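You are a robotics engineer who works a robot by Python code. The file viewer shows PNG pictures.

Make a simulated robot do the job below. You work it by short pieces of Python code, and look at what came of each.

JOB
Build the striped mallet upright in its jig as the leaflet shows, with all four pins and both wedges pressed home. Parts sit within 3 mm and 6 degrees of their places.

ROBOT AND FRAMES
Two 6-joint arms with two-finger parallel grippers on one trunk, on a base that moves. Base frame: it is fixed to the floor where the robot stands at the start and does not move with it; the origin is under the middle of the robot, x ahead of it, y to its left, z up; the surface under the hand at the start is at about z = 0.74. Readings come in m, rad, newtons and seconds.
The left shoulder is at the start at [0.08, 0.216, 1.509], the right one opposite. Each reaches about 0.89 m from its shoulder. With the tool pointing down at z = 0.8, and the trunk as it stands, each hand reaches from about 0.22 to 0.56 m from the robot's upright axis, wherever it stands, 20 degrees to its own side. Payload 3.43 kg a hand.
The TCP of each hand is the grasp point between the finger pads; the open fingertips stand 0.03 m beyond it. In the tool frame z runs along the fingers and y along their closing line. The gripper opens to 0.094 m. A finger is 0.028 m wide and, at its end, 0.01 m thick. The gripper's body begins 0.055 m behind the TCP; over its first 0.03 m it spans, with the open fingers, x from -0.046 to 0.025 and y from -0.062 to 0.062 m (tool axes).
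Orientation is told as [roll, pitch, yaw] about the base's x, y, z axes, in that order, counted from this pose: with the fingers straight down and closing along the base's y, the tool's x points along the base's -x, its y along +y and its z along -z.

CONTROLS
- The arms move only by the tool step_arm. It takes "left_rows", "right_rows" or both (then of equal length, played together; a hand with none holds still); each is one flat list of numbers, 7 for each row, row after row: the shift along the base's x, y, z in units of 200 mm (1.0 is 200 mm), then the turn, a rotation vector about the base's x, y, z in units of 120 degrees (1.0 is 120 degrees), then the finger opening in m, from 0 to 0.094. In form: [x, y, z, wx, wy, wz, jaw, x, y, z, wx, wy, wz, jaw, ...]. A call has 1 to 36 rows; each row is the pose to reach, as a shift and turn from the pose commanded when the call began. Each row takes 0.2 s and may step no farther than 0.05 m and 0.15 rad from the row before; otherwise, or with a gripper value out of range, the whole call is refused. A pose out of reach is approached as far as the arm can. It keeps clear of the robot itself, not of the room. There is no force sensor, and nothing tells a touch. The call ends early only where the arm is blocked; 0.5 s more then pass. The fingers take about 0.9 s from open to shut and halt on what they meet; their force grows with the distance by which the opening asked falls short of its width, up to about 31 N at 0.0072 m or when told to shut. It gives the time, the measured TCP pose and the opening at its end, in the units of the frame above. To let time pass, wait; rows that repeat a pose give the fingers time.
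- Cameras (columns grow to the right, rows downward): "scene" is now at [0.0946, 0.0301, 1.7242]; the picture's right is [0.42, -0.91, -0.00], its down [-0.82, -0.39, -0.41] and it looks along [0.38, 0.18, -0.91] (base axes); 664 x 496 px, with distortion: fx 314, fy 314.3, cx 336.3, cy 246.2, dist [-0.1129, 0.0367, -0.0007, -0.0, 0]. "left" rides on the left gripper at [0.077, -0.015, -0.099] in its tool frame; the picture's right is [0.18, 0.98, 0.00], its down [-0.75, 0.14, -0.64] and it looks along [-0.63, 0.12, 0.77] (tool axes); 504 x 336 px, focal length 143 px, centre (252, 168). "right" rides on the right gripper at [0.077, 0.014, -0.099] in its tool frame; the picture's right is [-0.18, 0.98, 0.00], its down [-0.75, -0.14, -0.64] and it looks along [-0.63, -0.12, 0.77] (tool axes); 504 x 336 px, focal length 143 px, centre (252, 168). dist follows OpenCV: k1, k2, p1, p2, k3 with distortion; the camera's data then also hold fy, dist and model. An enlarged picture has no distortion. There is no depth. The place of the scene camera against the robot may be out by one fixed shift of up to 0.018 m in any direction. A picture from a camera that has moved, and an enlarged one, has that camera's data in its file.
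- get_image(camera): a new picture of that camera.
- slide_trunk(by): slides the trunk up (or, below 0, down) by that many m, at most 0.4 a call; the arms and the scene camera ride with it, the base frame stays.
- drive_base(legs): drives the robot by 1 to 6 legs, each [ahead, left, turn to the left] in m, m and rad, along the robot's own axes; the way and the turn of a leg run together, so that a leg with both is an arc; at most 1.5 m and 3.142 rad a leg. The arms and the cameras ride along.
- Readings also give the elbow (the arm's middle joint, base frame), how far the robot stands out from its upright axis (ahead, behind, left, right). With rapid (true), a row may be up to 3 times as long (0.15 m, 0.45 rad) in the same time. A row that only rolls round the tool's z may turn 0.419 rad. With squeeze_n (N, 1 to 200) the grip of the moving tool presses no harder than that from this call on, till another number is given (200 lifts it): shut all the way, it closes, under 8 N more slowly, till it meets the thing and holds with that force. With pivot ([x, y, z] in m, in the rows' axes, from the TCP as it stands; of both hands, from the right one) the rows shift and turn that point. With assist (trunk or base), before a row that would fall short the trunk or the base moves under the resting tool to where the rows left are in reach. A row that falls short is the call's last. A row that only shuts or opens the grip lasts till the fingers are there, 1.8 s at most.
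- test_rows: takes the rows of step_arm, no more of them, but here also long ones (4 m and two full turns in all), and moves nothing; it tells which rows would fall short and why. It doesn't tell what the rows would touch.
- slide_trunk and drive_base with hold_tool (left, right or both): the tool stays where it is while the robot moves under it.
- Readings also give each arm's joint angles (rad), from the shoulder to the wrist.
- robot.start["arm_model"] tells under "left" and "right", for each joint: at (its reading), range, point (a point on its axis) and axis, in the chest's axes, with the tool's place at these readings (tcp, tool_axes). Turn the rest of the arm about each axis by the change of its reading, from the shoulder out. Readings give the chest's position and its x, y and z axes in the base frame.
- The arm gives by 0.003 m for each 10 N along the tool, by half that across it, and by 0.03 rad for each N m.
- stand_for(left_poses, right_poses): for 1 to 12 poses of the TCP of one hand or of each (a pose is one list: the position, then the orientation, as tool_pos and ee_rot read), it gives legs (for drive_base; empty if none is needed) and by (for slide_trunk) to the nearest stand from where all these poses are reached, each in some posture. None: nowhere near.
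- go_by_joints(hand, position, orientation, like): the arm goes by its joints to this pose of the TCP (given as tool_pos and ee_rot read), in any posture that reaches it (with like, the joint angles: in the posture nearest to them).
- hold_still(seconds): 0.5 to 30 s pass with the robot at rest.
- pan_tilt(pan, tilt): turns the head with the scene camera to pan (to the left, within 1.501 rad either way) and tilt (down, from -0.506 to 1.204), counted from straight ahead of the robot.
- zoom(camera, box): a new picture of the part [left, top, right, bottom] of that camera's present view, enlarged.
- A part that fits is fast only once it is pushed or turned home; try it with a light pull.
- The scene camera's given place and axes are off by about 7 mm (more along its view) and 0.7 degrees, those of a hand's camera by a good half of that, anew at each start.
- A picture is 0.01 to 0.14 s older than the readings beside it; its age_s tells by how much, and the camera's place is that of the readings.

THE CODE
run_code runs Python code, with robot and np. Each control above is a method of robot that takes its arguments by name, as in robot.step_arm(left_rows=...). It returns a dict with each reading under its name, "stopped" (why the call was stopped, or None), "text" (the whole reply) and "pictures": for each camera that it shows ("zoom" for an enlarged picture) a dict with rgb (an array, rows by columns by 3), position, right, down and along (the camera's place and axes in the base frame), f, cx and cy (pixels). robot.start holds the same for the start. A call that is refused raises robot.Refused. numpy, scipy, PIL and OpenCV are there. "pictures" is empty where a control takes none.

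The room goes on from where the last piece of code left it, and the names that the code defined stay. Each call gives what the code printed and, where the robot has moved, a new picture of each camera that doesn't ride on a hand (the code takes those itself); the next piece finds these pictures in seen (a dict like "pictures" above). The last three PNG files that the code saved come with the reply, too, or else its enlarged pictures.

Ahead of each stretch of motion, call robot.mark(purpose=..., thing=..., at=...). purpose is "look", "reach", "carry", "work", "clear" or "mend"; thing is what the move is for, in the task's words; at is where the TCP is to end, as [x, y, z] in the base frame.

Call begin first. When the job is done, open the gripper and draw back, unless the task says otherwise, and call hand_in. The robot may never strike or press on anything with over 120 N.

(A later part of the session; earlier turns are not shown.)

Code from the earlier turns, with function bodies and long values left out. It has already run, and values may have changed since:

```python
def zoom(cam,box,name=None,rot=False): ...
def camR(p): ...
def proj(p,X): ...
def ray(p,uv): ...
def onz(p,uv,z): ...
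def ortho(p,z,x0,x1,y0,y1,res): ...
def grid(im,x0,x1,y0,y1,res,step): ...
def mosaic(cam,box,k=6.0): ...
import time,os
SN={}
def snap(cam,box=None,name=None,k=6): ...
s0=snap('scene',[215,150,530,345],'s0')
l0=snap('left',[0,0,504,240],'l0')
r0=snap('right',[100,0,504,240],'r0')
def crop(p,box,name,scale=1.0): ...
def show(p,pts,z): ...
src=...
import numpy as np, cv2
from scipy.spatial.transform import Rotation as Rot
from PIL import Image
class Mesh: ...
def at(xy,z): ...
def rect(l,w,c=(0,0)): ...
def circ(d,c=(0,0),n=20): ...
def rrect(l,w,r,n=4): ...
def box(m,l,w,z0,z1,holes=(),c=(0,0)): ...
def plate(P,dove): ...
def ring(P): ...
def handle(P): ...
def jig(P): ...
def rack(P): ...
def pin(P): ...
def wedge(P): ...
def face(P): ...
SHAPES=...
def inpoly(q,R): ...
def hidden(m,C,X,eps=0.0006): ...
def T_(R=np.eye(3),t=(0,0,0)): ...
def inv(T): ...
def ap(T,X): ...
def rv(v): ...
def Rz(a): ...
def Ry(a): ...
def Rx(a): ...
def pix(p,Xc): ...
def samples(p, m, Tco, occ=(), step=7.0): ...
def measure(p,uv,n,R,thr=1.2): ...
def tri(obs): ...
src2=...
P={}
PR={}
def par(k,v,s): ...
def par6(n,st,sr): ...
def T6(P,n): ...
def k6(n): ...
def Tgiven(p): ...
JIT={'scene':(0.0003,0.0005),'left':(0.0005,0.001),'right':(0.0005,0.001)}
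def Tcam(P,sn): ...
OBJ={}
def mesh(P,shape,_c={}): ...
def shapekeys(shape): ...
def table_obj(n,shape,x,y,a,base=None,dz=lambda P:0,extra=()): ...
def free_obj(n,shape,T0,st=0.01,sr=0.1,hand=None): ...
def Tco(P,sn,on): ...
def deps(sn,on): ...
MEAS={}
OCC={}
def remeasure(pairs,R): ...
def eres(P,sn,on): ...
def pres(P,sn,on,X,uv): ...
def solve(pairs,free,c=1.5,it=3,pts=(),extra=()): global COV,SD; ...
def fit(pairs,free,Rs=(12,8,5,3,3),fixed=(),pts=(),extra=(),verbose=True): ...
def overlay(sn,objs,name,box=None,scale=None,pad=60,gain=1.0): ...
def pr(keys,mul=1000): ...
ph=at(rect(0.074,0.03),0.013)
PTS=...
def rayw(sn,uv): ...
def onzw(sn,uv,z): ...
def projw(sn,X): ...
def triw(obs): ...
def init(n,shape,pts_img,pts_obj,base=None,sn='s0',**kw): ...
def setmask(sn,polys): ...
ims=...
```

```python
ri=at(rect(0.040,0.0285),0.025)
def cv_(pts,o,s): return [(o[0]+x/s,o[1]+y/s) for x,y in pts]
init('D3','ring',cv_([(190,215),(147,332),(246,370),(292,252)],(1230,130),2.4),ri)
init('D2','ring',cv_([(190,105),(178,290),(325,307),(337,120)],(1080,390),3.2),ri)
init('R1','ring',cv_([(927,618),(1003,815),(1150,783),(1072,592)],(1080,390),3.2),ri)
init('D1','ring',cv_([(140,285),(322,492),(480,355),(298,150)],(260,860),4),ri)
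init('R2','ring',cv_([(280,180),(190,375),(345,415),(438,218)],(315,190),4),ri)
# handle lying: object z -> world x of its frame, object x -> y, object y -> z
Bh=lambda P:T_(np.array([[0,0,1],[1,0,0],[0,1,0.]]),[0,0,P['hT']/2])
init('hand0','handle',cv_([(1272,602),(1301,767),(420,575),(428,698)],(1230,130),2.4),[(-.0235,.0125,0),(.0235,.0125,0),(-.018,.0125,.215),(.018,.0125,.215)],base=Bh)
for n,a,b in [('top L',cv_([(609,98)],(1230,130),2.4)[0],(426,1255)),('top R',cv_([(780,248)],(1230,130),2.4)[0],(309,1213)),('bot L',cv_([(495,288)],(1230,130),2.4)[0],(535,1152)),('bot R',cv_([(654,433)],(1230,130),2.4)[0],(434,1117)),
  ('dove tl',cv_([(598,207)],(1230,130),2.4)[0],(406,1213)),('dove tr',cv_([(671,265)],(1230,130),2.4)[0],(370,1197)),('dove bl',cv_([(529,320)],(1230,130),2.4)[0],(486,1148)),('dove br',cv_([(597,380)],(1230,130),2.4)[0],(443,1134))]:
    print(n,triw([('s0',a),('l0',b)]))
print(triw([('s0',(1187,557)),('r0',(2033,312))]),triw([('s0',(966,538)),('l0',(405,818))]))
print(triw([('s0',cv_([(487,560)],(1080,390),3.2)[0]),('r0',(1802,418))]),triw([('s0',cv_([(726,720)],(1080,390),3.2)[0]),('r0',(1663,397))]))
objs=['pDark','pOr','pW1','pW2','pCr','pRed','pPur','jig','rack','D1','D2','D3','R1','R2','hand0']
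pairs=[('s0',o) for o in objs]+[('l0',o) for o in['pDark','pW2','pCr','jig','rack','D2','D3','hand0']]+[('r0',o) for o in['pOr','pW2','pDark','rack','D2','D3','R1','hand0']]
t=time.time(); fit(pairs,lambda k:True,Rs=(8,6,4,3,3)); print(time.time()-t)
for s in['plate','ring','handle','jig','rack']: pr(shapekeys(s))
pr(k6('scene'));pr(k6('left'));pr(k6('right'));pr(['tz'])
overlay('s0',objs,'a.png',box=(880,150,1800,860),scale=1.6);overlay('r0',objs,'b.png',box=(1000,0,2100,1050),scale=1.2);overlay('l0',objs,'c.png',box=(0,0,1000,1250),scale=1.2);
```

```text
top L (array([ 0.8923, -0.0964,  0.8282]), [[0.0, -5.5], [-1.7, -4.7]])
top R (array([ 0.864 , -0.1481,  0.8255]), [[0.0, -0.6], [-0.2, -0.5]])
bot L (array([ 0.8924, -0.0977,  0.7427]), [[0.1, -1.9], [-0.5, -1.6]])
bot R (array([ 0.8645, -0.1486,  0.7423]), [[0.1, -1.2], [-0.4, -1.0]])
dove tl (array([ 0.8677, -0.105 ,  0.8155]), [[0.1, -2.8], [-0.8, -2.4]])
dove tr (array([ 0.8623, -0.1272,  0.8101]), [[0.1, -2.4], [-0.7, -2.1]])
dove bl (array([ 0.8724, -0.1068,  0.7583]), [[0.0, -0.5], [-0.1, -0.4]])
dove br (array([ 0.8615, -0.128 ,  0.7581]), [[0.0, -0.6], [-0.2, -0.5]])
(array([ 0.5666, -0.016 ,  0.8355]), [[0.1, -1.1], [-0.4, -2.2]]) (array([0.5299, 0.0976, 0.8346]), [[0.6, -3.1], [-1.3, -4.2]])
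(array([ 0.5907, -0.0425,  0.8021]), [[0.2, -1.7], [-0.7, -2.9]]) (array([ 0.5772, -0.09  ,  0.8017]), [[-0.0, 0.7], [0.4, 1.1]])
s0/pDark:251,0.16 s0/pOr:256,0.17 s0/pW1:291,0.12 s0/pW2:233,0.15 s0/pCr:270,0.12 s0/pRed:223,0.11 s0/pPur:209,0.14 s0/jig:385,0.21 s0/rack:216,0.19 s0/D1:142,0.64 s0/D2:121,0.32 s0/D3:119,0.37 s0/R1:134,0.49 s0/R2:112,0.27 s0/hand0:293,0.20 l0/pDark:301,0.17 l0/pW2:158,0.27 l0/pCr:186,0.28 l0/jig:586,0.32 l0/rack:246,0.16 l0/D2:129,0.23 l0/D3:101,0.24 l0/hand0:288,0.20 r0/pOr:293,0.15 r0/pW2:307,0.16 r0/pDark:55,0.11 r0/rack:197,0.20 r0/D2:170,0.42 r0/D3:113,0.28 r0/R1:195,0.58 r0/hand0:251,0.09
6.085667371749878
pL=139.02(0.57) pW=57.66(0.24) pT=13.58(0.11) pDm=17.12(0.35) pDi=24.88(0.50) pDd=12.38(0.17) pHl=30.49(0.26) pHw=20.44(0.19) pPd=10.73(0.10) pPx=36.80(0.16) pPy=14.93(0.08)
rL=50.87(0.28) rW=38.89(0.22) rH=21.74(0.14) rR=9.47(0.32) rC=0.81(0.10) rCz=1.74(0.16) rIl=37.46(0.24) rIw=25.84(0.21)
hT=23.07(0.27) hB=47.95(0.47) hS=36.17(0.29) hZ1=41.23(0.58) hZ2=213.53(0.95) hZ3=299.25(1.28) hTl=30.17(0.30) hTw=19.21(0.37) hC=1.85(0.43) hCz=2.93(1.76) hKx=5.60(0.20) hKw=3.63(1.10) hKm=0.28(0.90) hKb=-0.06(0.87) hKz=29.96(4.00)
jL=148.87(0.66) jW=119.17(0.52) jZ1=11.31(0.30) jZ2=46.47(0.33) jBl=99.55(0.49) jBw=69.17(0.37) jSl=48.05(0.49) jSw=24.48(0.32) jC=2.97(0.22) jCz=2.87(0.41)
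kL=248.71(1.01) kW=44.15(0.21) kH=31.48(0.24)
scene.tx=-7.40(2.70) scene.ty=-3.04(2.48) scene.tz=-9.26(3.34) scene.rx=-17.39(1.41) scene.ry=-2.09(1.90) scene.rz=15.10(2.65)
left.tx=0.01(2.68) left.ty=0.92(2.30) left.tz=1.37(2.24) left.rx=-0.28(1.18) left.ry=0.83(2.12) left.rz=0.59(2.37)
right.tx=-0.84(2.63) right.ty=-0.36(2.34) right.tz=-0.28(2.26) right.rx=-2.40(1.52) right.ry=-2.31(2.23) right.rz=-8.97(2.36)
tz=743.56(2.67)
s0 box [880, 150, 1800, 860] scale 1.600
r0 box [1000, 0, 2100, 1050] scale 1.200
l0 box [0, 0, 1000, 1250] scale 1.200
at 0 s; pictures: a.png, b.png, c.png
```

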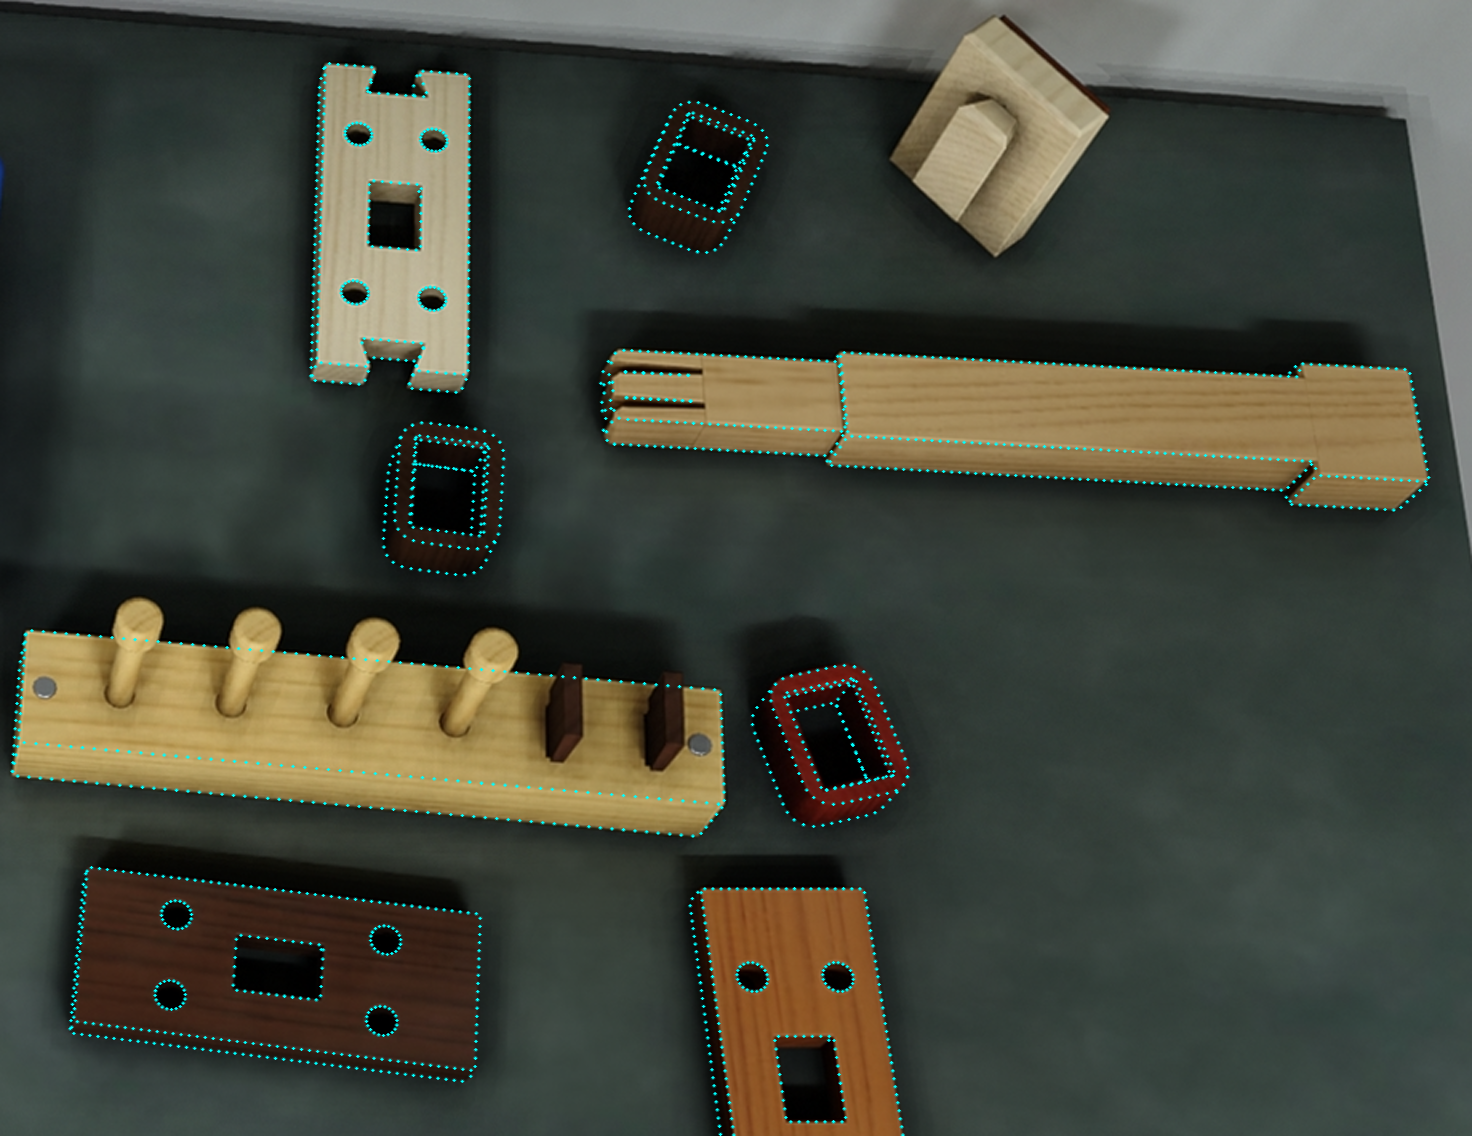

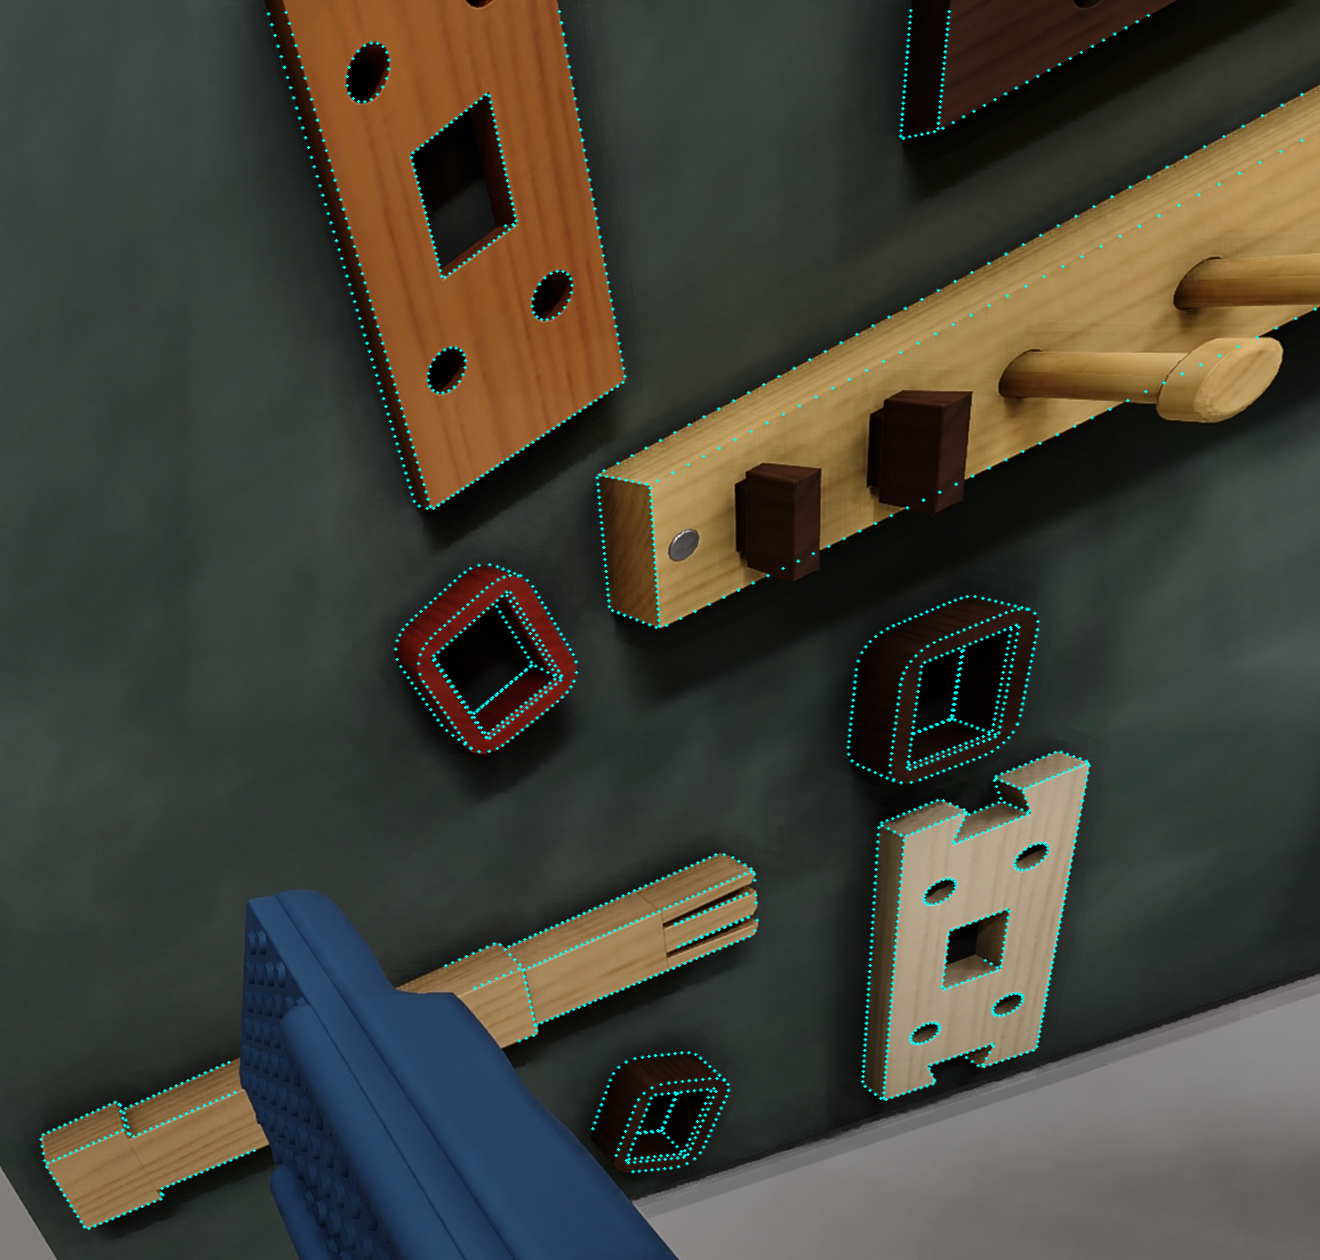

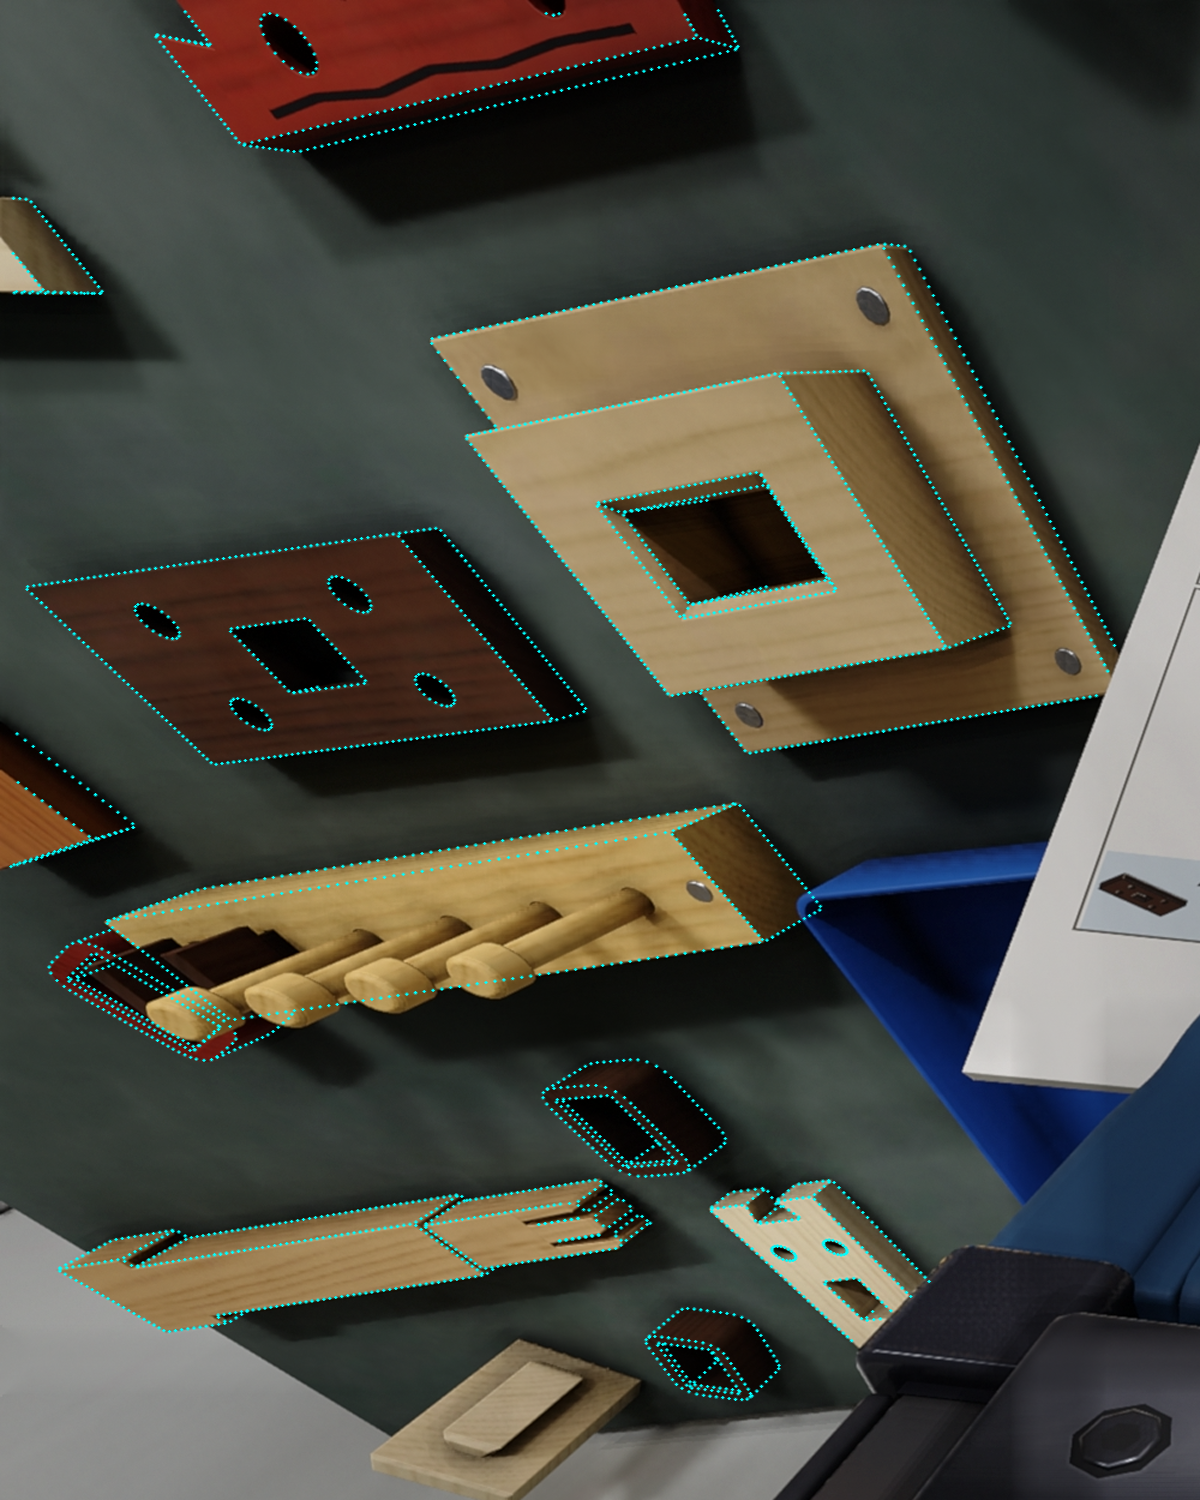

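```python
par('pL',0.140,0.0003);par('jL',0.150,0.0003);par('kL',0.250,0.0005)
for k,v in dict(fH=84,fW=58,fZ0=14,fZ1=70,fT=16,hC=2.5,hCz=4,hKx=6.5,hKm=3,hKb=1.5,hKw=5).items(): par(k,v/1000,0.003)
table_obj('F1','face',0.8785,-0.1235,np.radians(61.3+90))
for i in range(4):
    X=np.array([0.5299,0.0976])+(np.array([0.5666,-0.016])-[0.5299,0.0976])*i/3
    par('pin%d.z'%i,0.082,0.005); table_obj('pin%d'%i,'pin',X[0],X[1],0,dz=lambda P,i=i:P['pin%d.z'%i],extra=['pin%d.z'%i]); par('pin%d.a'%i,0,1e-6)
for i,X in enumerate([(0.579,-0.050),(0.592,-0.088)]):
    par('wed%d.z'%i,0.038,0.005); table_obj('wed%d'%i,'wedge',X[0],X[1],np.radians(19.5),dz=lambda P,i=i:P['wed%d.z'%i],extra=['wed%d.z'%i])
fit(pairs,lambda k:True,Rs=(4,3),verbose=False)
new=['F1']+['pin%d'%i for i in range(4)]+['wed0','wed1']
p2=[('s0',o) for o in new]+[('l0',o) for o in new[:5]]+[('r0',o) for o in new[2:]]
fit(p2,lambda k:k.split('.')[0] in new,Rs=(14,10,6),verbose=False)
pairs+=p2; objs+=new
fit(pairs,lambda k:True,Rs=(6,4,3,3))
for s in['plate','ring','handle','jig','rack','face','pin','wedge']: pr(shapekeys(s))
pr(['tz','pin0.z','pin3.z','wed0.z','wed1.z'])
TA=P['jig.a']-np.pi/2 if P['jig.a']>0 else P['jig.a']+np.pi/2
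print('table angle',np.degrees(TA))
def uv(X): X=np.asarray(X,float); return X@Rz(TA)[:X.shape[-1],:X.shape[-1]]
def xy(U): U=np.asarray(U,float); return U@Rz(TA)[:U.shape[-1],:U.shape[-1]].T
for o in objs: print(o,uv([P[o+'.x'],P[o+'.y']]),'%.1f'%np.degrees(P[o+'.a']-TA))
print('table',uv(onzw('s0',[(0,90),(1759,224),(1880,1040),(1500,1128),(940,1075)],P['tz'])))
print('leaflet',[uv(triw([('s0',a),('l0',b)])[0]) for a,b in[((324,367),(802,892)),((305,823),(1110,81))]],uv(onzw('s0',(443,535),P['tz'])))
print(uv(onzw('l0',(2595,2108/1344*0+2108*0+0),1.0)))
overlay('s0',new,'a.png',box=(900,130,1620,680),scale=1.9);overlay('r0',new,'b.png',box=(1500,0,2424,550),scale=1.5);
```

```text
s0/pDark:251,0.16 s0/pOr:256,0.15 s0/pW1:291,0.12 s0/pW2:233,0.15 s0/pCr:270,0.14 s0/pRed:222,0.10 s0/pPur:209,0.12 s0/jig:385,0.20 s0/rack:198,0.16 s0/D1:144,0.29 s0/D2:124,0.24 s0/D3:117,0.27 s0/R1:132,0.28 s0/R2:114,0.23 s0/hand0:295,0.17 l0/pDark:301,0.20 l0/pW2:158,0.25 l0/pCr:187,0.30 l0/jig:586,0.32 l0/rack:217,0.13 l0/D2:136,0.30 l0/D3:102,0.25 l0/hand0:291,0.16 r0/pOr:293,0.12 r0/pW2:305,0.15 r0/pDark:55,0.08 r0/rack:170,0.15 r0/D2:191,0.37 r0/D3:116,0.28 r0/R1:193,0.37 r0/hand0:251,0.10 s0/F1:128,0.21 s0/pin0:85,0.34 s0/pin1:88,0.42 s0/pin2:88,0.46 s0/pin3:87,0.41 s0/wed0:27,0.38 s0/wed1:24,0.90 l0/F1:193,0.34 l0/pin0:107,0.41 l0/pin1:100,0.51 l0/pin2:101,0.54 l0/pin3:103,0.56 r0/pin1:90,0.21 r0/pin2:122,0.40 r0/pin3:113,0.36 r0/wed0:66,0.23 r0/wed1:42,1.04
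pL=139.87(0.20) pW=57.95(0.11) pT=13.65(0.10) pDm=17.19(0.34) pDi=25.02(0.48) pDd=12.46(0.16) pHl=30.66(0.23) pHw=20.54(0.18) pPd=10.79(0.09) pPx=37.02(0.08) pPy=15.01(0.06)
rL=51.22(0.21) rW=39.06(0.14) rH=21.78(0.12) rR=9.32(0.30) rC=1.18(0.10) rCz=1.65(0.14) rIl=37.38(0.18) rIw=25.16(0.16)
hT=23.14(0.25) hB=48.23(0.44) hS=36.40(0.25) hZ1=41.48(0.56) hZ2=214.76(0.54) hZ3=300.86(0.64) hTl=30.35(0.28) hTw=19.34(0.36) hC=1.81(0.42) hCz=3.22(1.81) hKx=7.46(0.18) hKw=6.93(0.87) hKm=4.70(0.78) hKb=2.61(0.81) hKz=30.15(3.98)
jL=149.84(0.23) jW=119.86(0.27) jZ1=11.45(0.29) jZ2=46.82(0.29) jBl=100.06(0.32) jBw=69.41(0.28) jSl=48.25(0.46) jSw=24.62(0.31) jC=3.05(0.22) jCz=2.89(0.41)
kL=250.08(0.35) kW=44.34(0.15) kH=31.69(0.20)
fT=13.34(0.43) fW=58.51(0.29) fH=84.70(0.31) fLt=4.62(0.71) fLi=2.11(0.51) fDm=15.64(0.78) fDi=24.00(0.38) fDd=13.15(0.54) fZ0=16.78(0.65) fZ1=70.76(0.46)
nD=9.98(0.07) nHd=16.17(0.06) nHh=9.79(0.09) nC=-0.06(0.04) nVis=40.00(0.00)
wL=27.42(0.19) wT=6.34(0.11) wH=23.15(0.25)
tz=741.20(2.17) pin0.z=85.14(0.25) pin3.z=85.31(0.19) wed0.z=37.80(0.30) wed1.z=37.58(0.32)
table angle 18.625437231411762
pDark [ 0.439  -0.1386] 88.2
pOr [ 0.4161 -0.3229] 5.5
pW1 [ 0.3074 -0.1739] 81.6
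pW2 [ 0.7562 -0.1757] -0.1
pCr [0.2997 0.0509] 90.0
pRed [0.8052 0.3909] 90.0
pPur [0.7229 0.4166] 90.0
jig [0.4308 0.0638] 90.0
rack [ 0.5308 -0.1662] 90.0
D1 [0.2943 0.2436] 49.0
D2 [ 0.6328 -0.196 ] -3.2
D3 [ 0.7873 -0.2959] -20.8
R1 [ 0.5445 -0.3366] 18.4
R2 [0.7231 0.2876] -12.7
hand0 [ 0.6924 -0.559 ] 91.8
F1 [ 0.7891 -0.3962] 132.4
pin0 [ 0.5308 -0.0763] -18.6
pin1 [ 0.5308 -0.1162] -18.6
pin2 [ 0.5308 -0.1562] -18.6
pin3 [ 0.5308 -0.1962] -18.6
wed0 [ 0.5305 -0.2312] -0.1
wed1 [ 0.5303 -0.2728] 0.1
table [[ 0.8496  0.5833  0.7412]
 [ 0.8496 -0.5856  0.7412]
 [ 0.3253 -0.5847  0.7412]
 [ 0.2594 -0.3798  0.7412]
 [ 0.2579 -0.0854  0.7412]]
leaflet [array([0.5066, 0.239 , 1.0057]), array([0.3607, 0.2777, 0.7462])] [0.5478 0.23   0.7412]
[0.422  0.5364 1.    ]
s0 box [900, 130, 1620, 680] scale 1.900
r0 box [1500, 0, 2424, 550] scale 1.500
at 0 s; pictures: a.png, b.png
```

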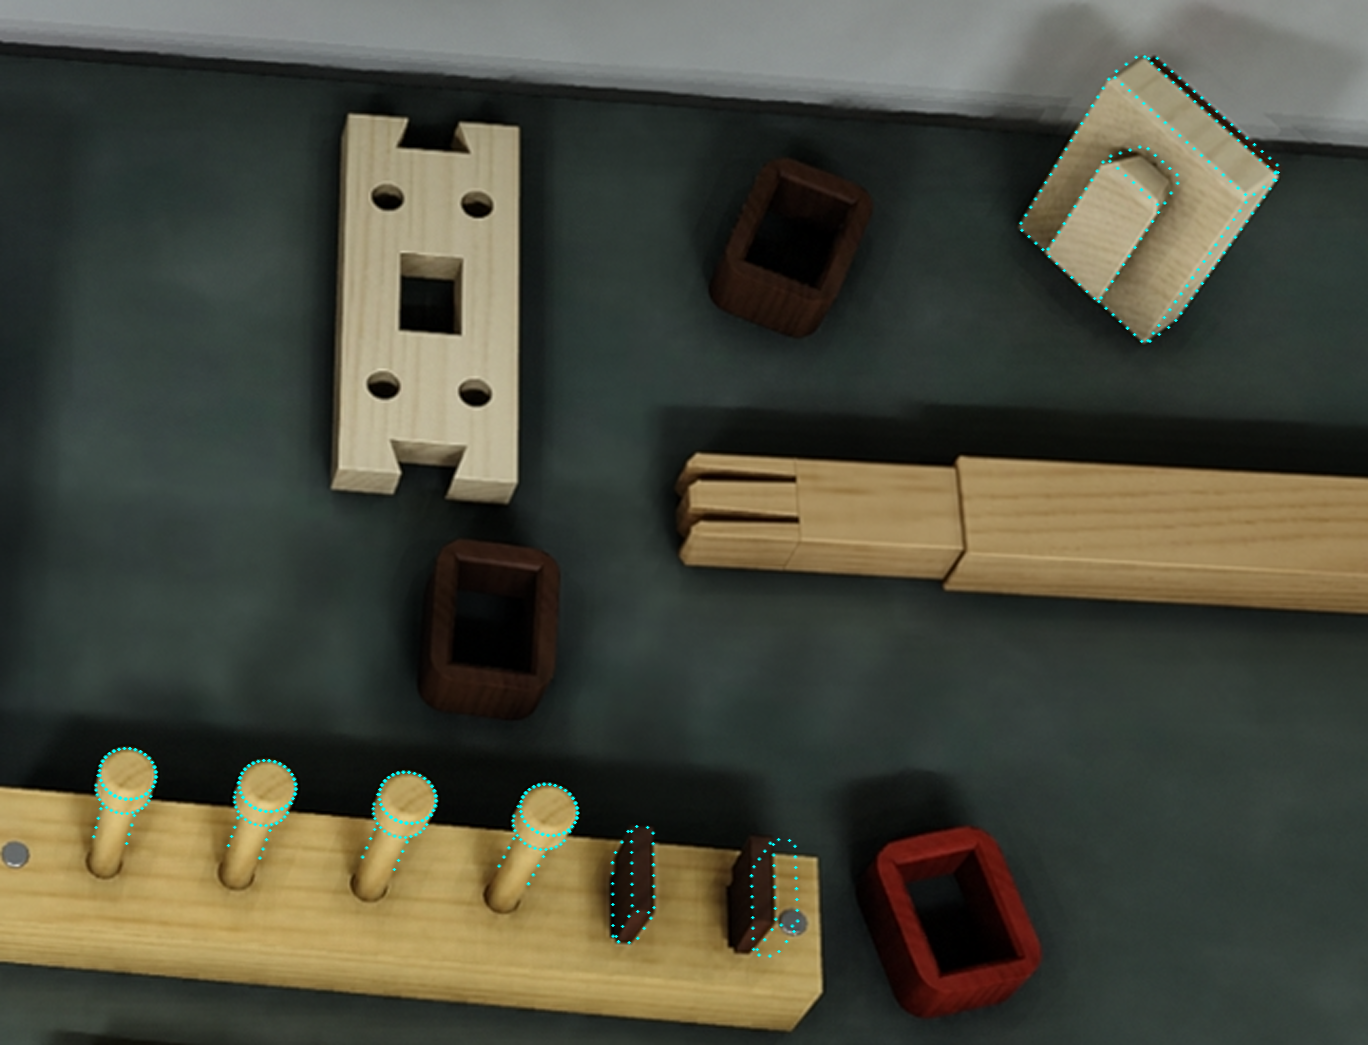

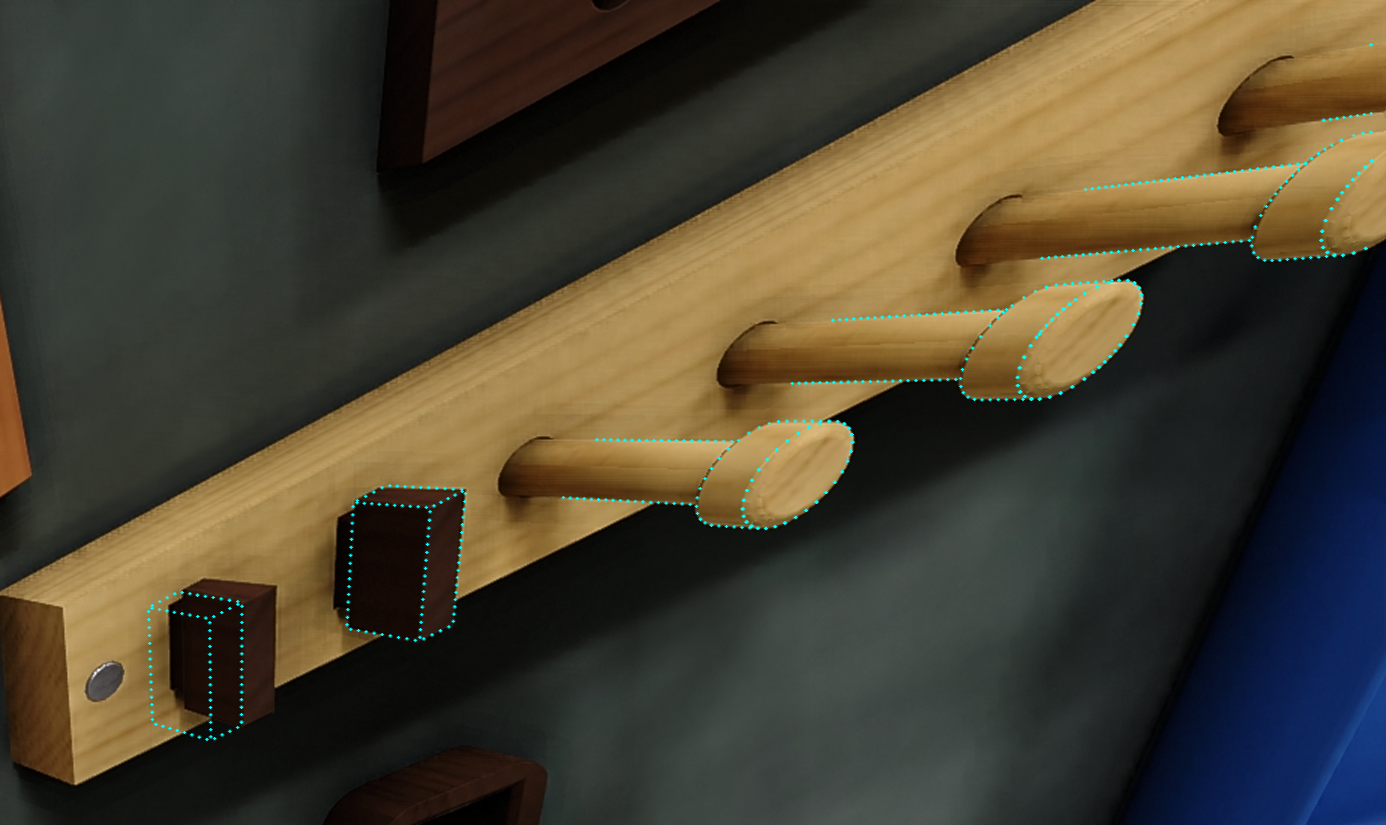

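```python
X=xy([0.5305,-0.2662]); par('wed1.x',X[0],0.01); par('wed1.y',X[1],0.01); par('wed1.a',TA,0.05)
fit(pairs,lambda k:True,Rs=(4,3),verbose=False)
src3=r'''
AM=robot.start['arm_model']
QR=np.array(AM['left']['range'])
SH={'left':np.array([0.0797,0.2156,0.0]),'right':np.array([0.0797,-0.2156,0.0])}
def fk_poe(h,q):
    m=AM[h]; T=np.eye(4)
    for i in range(7):
        if i==2: continue
        a=np.array(m['axis'][i]);a=a/np.linalg.norm(a);p=np.array(m['point'][i]);R=rv(a*(q[i]-m['at'][i])); T=T@T_(R,p-R@p)
    return T@T_(np.array(m['tool_axes']).T,m['tcp'])
L1=np.hypot(0.1146,0.3456); A1=np.arctan2(0.1146,0.3456)-0.21834
L2=np.hypot(0.3029,0.1025); A2=np.arctan2(0.3029,-0.1025)-(0.21834+1.79437); LT=0.205
R0=np.diag([-1.,1,-1])
def fk(h,q):
    s=1 if h=='left' else -1
    Ra=Rz(s*q[0]); a1=q[1]+A1; a2=q[1]+q[3]+A2
    E=SH[h]+Ra@np.array([np.sin(a1),0,-np.cos(a1)])*L1; W=E+Ra@np.array([np.sin(a2),0,-np.cos(a2)])*L2
    R=Ra@Ry(-(q[1]+q[3]))@Rz(s*q[4])@Ry(-q[5])@Rz(s*q[6])@R0
    return T_(R,W+R[:,2]*LT),E,W
def ik(h,T,like=None):
    s=1 if h=='left' else -1
    W=T[:3,3]-LT*T[:3,2]; d=W-SH[h]; az=np.arctan2(d[1],d[0]); r=np.hypot(d[0],d[1]); D=np.linalg.norm(d)
    if D>=L1+L2-1e-4 or D<0.1: return []
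    b=np.arctan2(r,-d[2]); a1=b-np.arccos((L1**2+D**2-L2**2)/(2*L1*D)); a2=b+np.arccos(np.clip((L2**2+D**2-L1**2)/(2*L2*D),-1,1))
    q2=a1-A1; q4=a2-A2-q2
    M=(Rz(az)@Ry(-(q2+q4))).T@T[:3,:3]@R0
    out=[]
    for sg in(1,-1):
        be=sg*np.arccos(np.clip(M[2,2],-1,1)); al=np.arctan2(sg*M[1,2],sg*M[0,2]); ga=np.arctan2(sg*M[2,1],-sg*M[2,0])
        out.append(np.array([s*az,q2,0,q4,s*al,-be,s*ga]))
    if like is not None: out.sort(key=lambda q:np.abs(q-like).sum())
    return out
def margin(q): 
    m=np.minimum(q-QR[:,0],QR[:,1]-q); m[2]=9; return m
def chest(x,y,h,z): return T_(Rz(h),[x,y,z])
def rpy(R): return Rot.from_matrix(R@R0).as_euler('xyz')
def Rof(e): return Rot.from_euler('xyz',e).as_matrix()@R0
'''
open('kin.py','w').write(src3); exec(src3)
for h in['left','right']:
    q=np.array(AM[h]['at'])+np.array([.3,.2,0,-.4,.5,.6,.7]); print(h,np.abs(fk(h,q)[0]-fk_poe(h,q)).max(), ik(h,fk(h,q)[0],q)[0]-q)
def pose(U,yaw,tilt=0.0,roll=0.0):
    # U in table axes; yaw (deg) from the table's u; tilt>0: fingers point towards the yaw direction (camera underneath)
    return T_(Rz(TA+np.radians(yaw))@Ry(-np.radians(tilt))@Rx(np.radians(roll))@R0,xy(U))
def pl(T): return [float(v) for v in np.r_[T[:3,3],rpy(T[:3,:3])]]
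for n,h,T in[('red','left',pose([.805,.391,.775],-90)),('pur','left',pose([.723,.417,.775],-90)),('D3','right',pose([.787,-.296,.775],-20)),('F1','right',pose([.789,-.396,.83],-47)),('handle','right',pose([.69,-.43,.78],90)),('jig','right',pose([.431,.064,1.16],90)),('jig','left',pose([.431,.064,1.16],-90))]:
    try: print(n,h,robot.stand_for(**{h+'_poses':[pl(T)]})['text'])
    except Exception as e: print(n,e)
```

```text
left 0.0001990854315729873 [ 0.  0.  0. -0.  0.  0. -0.]
right 0.00015907987347718588 [-0. -0.  0.  0.  0.  0.  0.]
red left legs: [[0.075, 0.075, 0.0]]
by: -0.4
pur left legs: [[0.075, 0.075, 0.0]]
by: -0.3
D3 right legs: [[0.075, 0.0, 0.0], [0.0, 0.0, 1.047]]
by: -0.3
F1 right legs: [[0.15, -0.15, 0.0], [0.0, 0.0, 0.524]]
by: -0.3
handle right legs: [[0.15, -0.075, 0.0], [0.0, 0.0, 0.262]]
by: -0.3
jig right legs: None
by: None
jig left legs: None
by: None
at 0 s; pictures: scene
```

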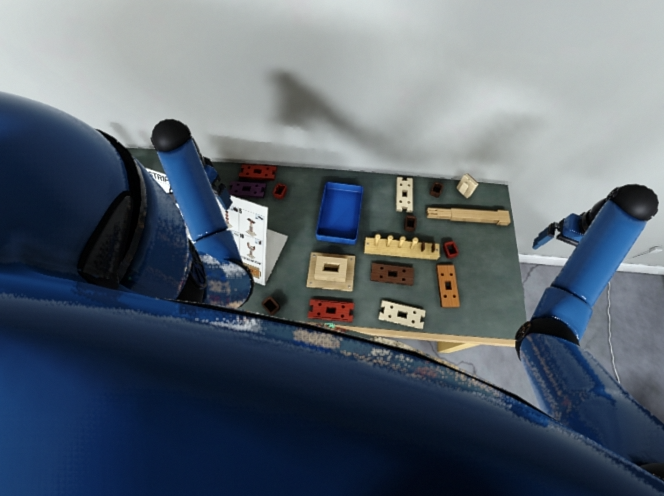

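```python
CMD={'left':T_(R0,[0.3552,0.5299,1.0604]),'right':T_(R0,[0.5773,-0.3426,1.0605])}
def rows_for(h,Ts,jaws,T0=None):
    T0=CMD[h] if T0 is None else T0; out=[]
    for T,j in zip(Ts,jaws):
        w=Rot.from_matrix(T[:3,:3]@T0[:3,:3].T).as_rotvec()
        out+=list((T[:3,3]-T0[:3,3])/0.2)+list(w/np.radians(120))+[j]
    return [float(v) for v in out]
def test(h,Ts,jaw=0.094):
    r=robot.test_rows(**{h+'_rows':rows_for(h,Ts,[jaw]*len(Ts))}); return r
Ts=[T_(R0,[0.3,-0.3,0.78])]+[T_(R0,[x,-0.02,0.75]) for x in np.arange(0.30,-0.05,-0.02)]
r=test('right',Ts); print(r['text'])
Ts=[T_(R0,[0.3,-0.3,0.9])]+[T_(R0,[x,-0.02,0.9]) for x in np.arange(0.34,-0.05,-0.02)]
r=test('right',Ts); print(r['text'])
Ts=[T_(R0,[0.3,0.45,1.0]),T_(Rz(-1)@R0,[0.25,0.38,0.96]),T_(Rz(-1.95)@R0,[0.2,0.325,0.93]),T_(Rz(-1.95)@R0,[0.2,0.325,0.78])]
r=test('left',Ts); print(r['text']); print({k:v for k,v in r.items() if k!='text'})
```

```text
right hand would fall short: row 8, 9, 10, 11, 12, 13, 14, 15, 16, 17, 18, 19 (row 8: the arm would meet the robot's body; short by 0.018 m and 0.0 rad; no clear posture reaches the last pose from here; it does with the base 0.0 m ahead and 0.2 to the left; with assist the robot looks for a place from which the rows are in reach)
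right hand would fall short: row 10, 11, 12, 13, 14, 15, 16, 17, 18, 19, 20, 21 (row 10: the arm would meet the robot's body; short by 0.019 m and 0.0 rad; no clear posture reaches the last pose from here; it does with the base -0.212 m ahead and 0.212 to the left; with assist the robot looks for a place from which the rows are in reach)
left hand would fall short: row 2, 3, 4 (row 2: the arm would meet the robot's body; short by 0.035 m and 0.349 rad; no clear posture reaches the last pose from here; it does with the base 0.1 m ahead and 0.0 to the left; it does with the tool turned by [0.105, 0.244, 0.0] rad about the base axes; with assist the robot looks for a place from which the rows are in reach)
{'stopped': None, 'left hand would fall short': "row 2, 3, 4 (row 2: the arm would meet the robot's body; short by 0.035 m and 0.349 rad; no clear posture reaches the last pose from here; it does with the base 0.1 m ahead and 0.0 to the left; it does with the tool turned by [0.105, 0.244, 0.0] rad about the base axes; with assist the robot looks for a place from which the rows are in reach)", 'pictures': {}}
at 0 s; pictures: scene
```

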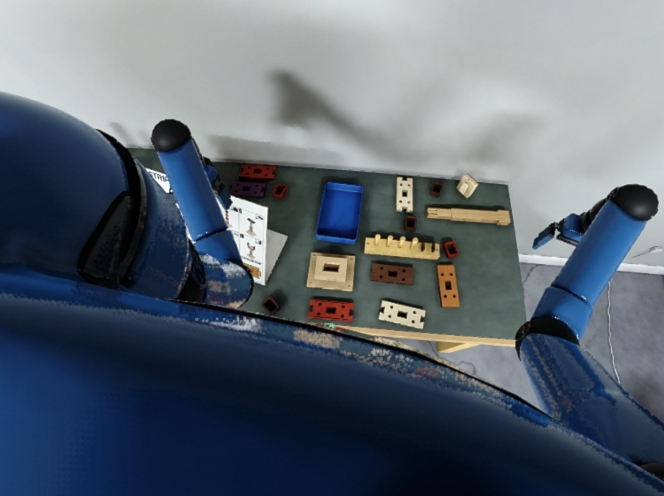

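```python
import re
def probe(R,X0,X1,n=20,via=()):
    Ts=list(via)+[T_(R,np.array(X0)+(np.array(X1)-X0)*k/(n-1)) for k in range(n)]
    t=test('right',Ts,0.0)['text']; m=re.search(r'\(row (\d+): ([^;]*); short by ([\d.]+)',t)
    if not m: return 'free'
    i=int(m.group(1))-1; return '%d %s %s short %s'%(i-len(via),Ts[i][:3,3].round(3),m.group(2),m.group(3))
Rp=Rz(np.pi/2)@Ry(-np.radians(50))@R0
via=[T_(R0,[0.4,-0.45,0.95])]
for z in[0.75,0.85,0.95,1.05]:
    for x in[0.2,0.15,0.1,0.05,0.0]:
        print(z,x,probe(Rp,[x,-0.34,z],[x,0.04,z],via=via))
```

```text
0.75 0.2 0 [ 0.2  -0.34  0.75] the arm is stretched short 0.015
0.75 0.15 0 [ 0.15 -0.34  0.75] joint 6 at its end (1 is at the shoulder) short 0.007
0.75 0.1 0 [ 0.1  -0.34  0.75] joint 6 at its end (1 is at the shoulder) short 0.017
0.75 0.05 0 [ 0.05 -0.34  0.75] joint 6 at its end (1 is at the shoulder) short 0.041
0.75 0.0 0 [ 0.   -0.34  0.75] joint 6 at its end (1 is at the shoulder) short 0.068
0.85 0.2 5 [ 0.2  -0.24  0.85] the arm would meet the robot's body short 0.016
0.85 0.15 4 [ 0.15 -0.26  0.85] the arm would meet the robot's body short 0.017
0.85 0.1 0 [ 0.1  -0.34  0.85] joint 5 at its end (1 is at the shoulder) short 0.034
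0.85 0.05 0 [ 0.05 -0.34  0.85] joint 5 at its end (1 is at the shoulder) short 0.062
0.85 0.0 0 [ 0.   -0.34  0.85] joint 5 at its end (1 is at the shoulder) short 0.095
0.95 0.2 0 [ 0.2  -0.34  0.95] joint 5 at its end (1 is at the shoulder) short 0.077
0.95 0.15 0 [ 0.15 -0.34  0.95] joint 5 at its end (1 is at the shoulder) short 0.104
0.95 0.1 0 [ 0.1  -0.34  0.95] joint 5 at its end (1 is at the shoulder) short 0.133
0.95 0.05 0 [ 0.05 -0.34  0.95] joint 5 at its end (1 is at the shoulder) short 0.164
0.95 0.0 0 [ 0.   -0.34  0.95] joint 5 at its end (1 is at the shoulder) short 0.196
1.05 0.2 0 [ 0.2  -0.34  1.05] joint 5 at its end (1 is at the shoulder) short 0.126
1.05 0.15 0 [ 0.15 -0.34  1.05] joint 5 at its end (1 is at the shoulder) short 0.154
1.05 0.1 0 [ 0.1  -0.34  1.05] joint 5 at its end (1 is at the shoulder) short 0.185
1.05 0.05 0 [ 0.05 -0.34  1.05] joint 5 at its end (1 is at the shoulder) short 0.218
1.05 0.0 0 [ 0.   -0.34  1.05] joint 5 at its end (1 is at the shoulder) short 0.249
at 0 s; pictures: scene
```

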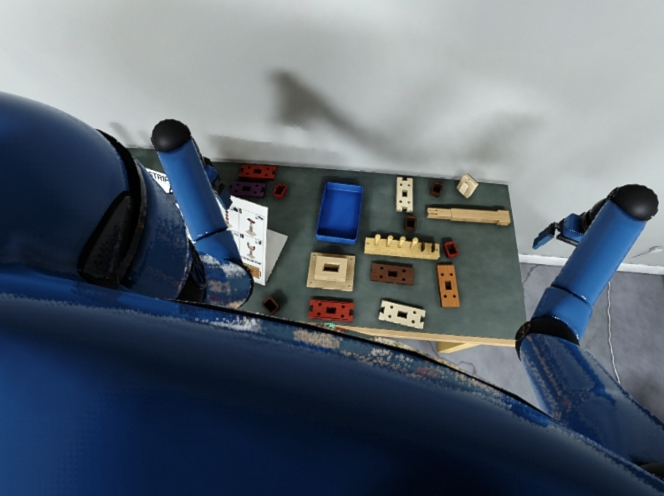

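```python
CH=chest(-0.0004,0.0002,0,1.5085)
qr0=np.array(AM['right']['at'])
def qtest(h,qs,jaw=0.0):
    Ts=[CH@fk(h,q)[0] for q in qs]
    t=test(h,Ts,jaw)['text']; m=re.search(r'\(row (\d+): ([^;]*); short by ([\d.]+)',t)
    if not m: return None
    return int(m.group(1))-1,m.group(2),m.group(3)
for q1 in[-1.5,-1.2,-0.9,-0.6,-0.3,0,0.3,0.6,0.9,1.2,1.5]:
    qa=np.array([q1,1.0,0,0.7,0,-1.3,0]); qs=[qr0+(qa-qr0)*k/6 for k in range(1,7)]
    for q2 in np.arange(0.94,-0.8,-0.06): qs.append(np.array([q1,q2,0,1.7-q2,0,-1.3,0]))
    r=qtest('right',qs); print('q1',q1,r and (round(qs[r[0]][1],2),r))
Rb=Ry(np.radians(55))@R0
for z in[0.76,0.82,0.9]:
  for y in[-0.15,-0.08,0.0]:
    via=[T_(R0,[0.4,-0.2,0.9])]
    print(z,y,probe(Rb,[0.16 if z<0.8 else 0.22,y,z],[-0.08,y,z],n=25,via=via))
```

```text
q1 -1.5 (np.float64(0.91), (4, "the arm would meet the robot's body", '0.17'))
q1 -1.2 (np.float64(0.91), (4, "the arm would meet the robot's body", '0.008'))
q1 -0.9 None
q1 -0.6 None
q1 -0.3 None
q1 0 None
q1 0.3 (np.float64(-0.56), (31, "the arm would meet the robot's body", '0.011'))
q1 0.6 (np.float64(-0.32), (27, "the arm would meet the robot's body", '0.012'))
q1 0.9 (np.float64(-0.26), (26, "the arm would meet the robot's body", '0.011'))
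q1 1.2 (np.float64(-0.26), (26, "the arm would meet the robot's body", '0.015'))
q1 1.5 (np.float64(-0.26), (26, "the arm would meet the robot's body", '0.004'))
0.76 -0.15 4 [ 0.12 -0.15  0.76] the arm would meet the robot's body short 0.008
0.76 -0.08 0 [ 0.16 -0.08  0.76] the arm is stretched short 0.008
0.76 0.0 0 [0.16 0.   0.76] the arm is stretched short 0.033
0.82 -0.15 8 [ 0.12 -0.15  0.82] the arm would meet the robot's body short 0.006
0.82 -0.08 8 [ 0.12 -0.08  0.82] the arm would meet the robot's body short 0.006
0.82 0.0 8 [0.12 0.   0.82] the arm would meet the robot's body short 0.006
0.9 -0.15 0 [ 0.22 -0.15  0.9 ] joint 5 at its end (1 is at the shoulder) short 0.077
0.9 -0.08 0 [ 0.22 -0.08  0.9 ] joint 5 at its end (1 is at the shoulder) short 0.082
0.9 0.0 0 [0.22 0.   0.9 ] joint 5 at its end (1 is at the shoulder) short 0.075
at 0 s; pictures: scene
```

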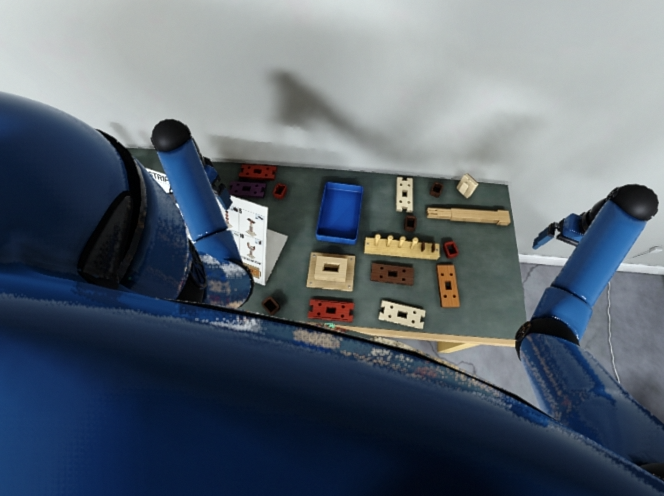

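```python
def jprobe(Tlist,like=None):
    qs=[]
    for T in Tlist:
        s=[q for q in ik('right',inv(CH)@T,qs[-1] if qs else qr0) if margin(q).min()>0.01]
        if not s: break
        qs.append(s[0])
    if not qs: return 'no ik'
    path=[qr0+(qs[0]-qr0)*k/10 for k in range(1,10)]+qs[:26]
    r=qtest('right',path)
    if r is None: return 'free to %s'%(CH@fk('right',path[-1])[0])[:3,3].round(3)
    return '%d %s %s %s'%(r[0]-9,(CH@fk('right',path[r[0]])[0])[:3,3].round(3),r[1],r[2])
Rs_=np.array([[1,0,0],[0,0,-1],[0,1,0.]]).T
for z in[0.92,1.0,1.05,1.1,1.15,1.2,1.25,1.3]:
    print(z,jprobe([T_(Rs_,[x,0.0,z]) for x in np.arange(0.33,0.08,-0.01)]))
Rl=Rx(np.radians(55))@R0
for z in[0.76,0.85]:
  for x in[0.13,0.1,0.08,0.05,0.0,-0.1]:
    print('side',z,x,jprobe([T_(Rl,[x,y,z]) for y in np.arange(-0.30,-0.04,-0.01*-1)]))
```

```text
Traceback (most recent call last):
  File "code20", line 15, in <module>
    print(z,jprobe([T_(Rs_,[x,0.0,z]) for x in np.arange(0.33,0.08,-0.01)]))
            ~~~~~~^^^^^^^^^^^^^^^^^^^^^^^^^^^^^^^^^^^^^^^^^^^^^^^^^^^^^^^^^
  File "code20", line 10, in jprobe
    r=qtest('right',path)
  File "code19", line 6, in qtest
    t=test(h,Ts,jaw)['text']; m=re.search(r'\(row (\d+): ([^;]*); short by ([\d.]+)',t)
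      ~~~~^^^^^^^^^^
  File "code17", line 10, in test
    r=robot.test_rows(**{h+'_rows':rows_for(h,Ts,[jaw]*len(Ts))}); return r
Refused: row 19 goes too far
at 0 s; pictures: scene
```

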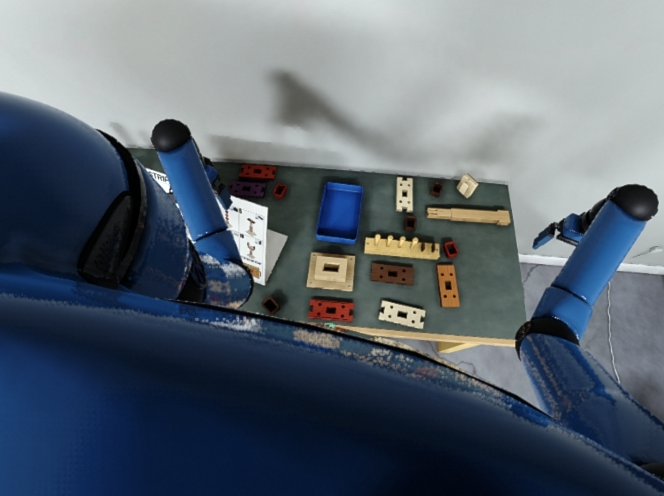

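```python
def rows_for(h,Ts,jaws,T0=None):
    T0=CMD[h] if T0 is None else T0; out=[]; wp=np.zeros(3)
    for T,j in zip(Ts,jaws):
        w=Rot.from_matrix(T[:3,:3]@T0[:3,:3].T).as_rotvec(); n=np.linalg.norm(w)
        if n>1e-6:
            w2=w-2*np.pi*w/n
            if np.linalg.norm(w2-wp)<np.linalg.norm(w-wp): w=w2
        wp=w
        out+=list((T[:3,3]-T0[:3,3])/0.2)+list(w/np.radians(120))+[j]
    return [float(v) for v in out]
for z in[0.92,1.0,1.05,1.1,1.15,1.2,1.25,1.3]:
    try: print(z,jprobe([T_(Rs_,[x,0.0,z]) for x in np.arange(0.33,0.08,-0.01)]))
    except Exception as e: print(z,e)
Rl=Rx(np.radians(55))@R0
for z in[0.76,0.85]:
  for x in[0.13,0.1,0.08,0.05,0.0,-0.1]:
    try: print('side',z,x,jprobe([T_(Rl,[x,y,z]) for y in np.arange(-0.30,-0.04,0.01)]))
    except Exception as e: print(z,e)
```

```text
0.92 20 [ 0.13 -0.    0.92] the arm would meet the robot's body 0.01
1.0 20 [ 0.13 -0.    1.  ] the arm would meet the robot's body 0.01
1.05 -4 [ 0.652 -0.231  1.134] the arm can't take that pose from this posture 0.04
1.1 -4 [ 0.644 -0.23   1.181] the arm can't take that pose from this posture 0.041
1.15 -4 [ 0.636 -0.23   1.229] the arm can't take that pose from this posture 0.044
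1.2 13 [ 0.2 -0.   1.2] joint 6 at its end (1 is at the shoulder) 0.007
1.25 free to [ 0.16 -0.    1.25]
1.3 free to [ 0.26 -0.    1.3 ]
side 0.76 0.13 14 [ 0.13 -0.16  0.76] the arm would meet the robot's body 0.006
side 0.76 0.1 14 [ 0.1  -0.16  0.76] the arm would meet the robot's body 0.01
side 0.76 0.08 14 [ 0.08 -0.16  0.76] the arm would meet the robot's body 0.01
side 0.76 0.05 14 [ 0.05 -0.16  0.76] the arm would meet the robot's body 0.01
side 0.76 0.0 no ik
side 0.76 -0.1 no ik
side 0.85 0.13 no ik
side 0.85 0.1 no ik
side 0.85 0.08 no ik
side 0.85 0.05 no ik
side 0.85 0.0 no ik
side 0.85 -0.1 no ik
at 0 s; pictures: scene
```

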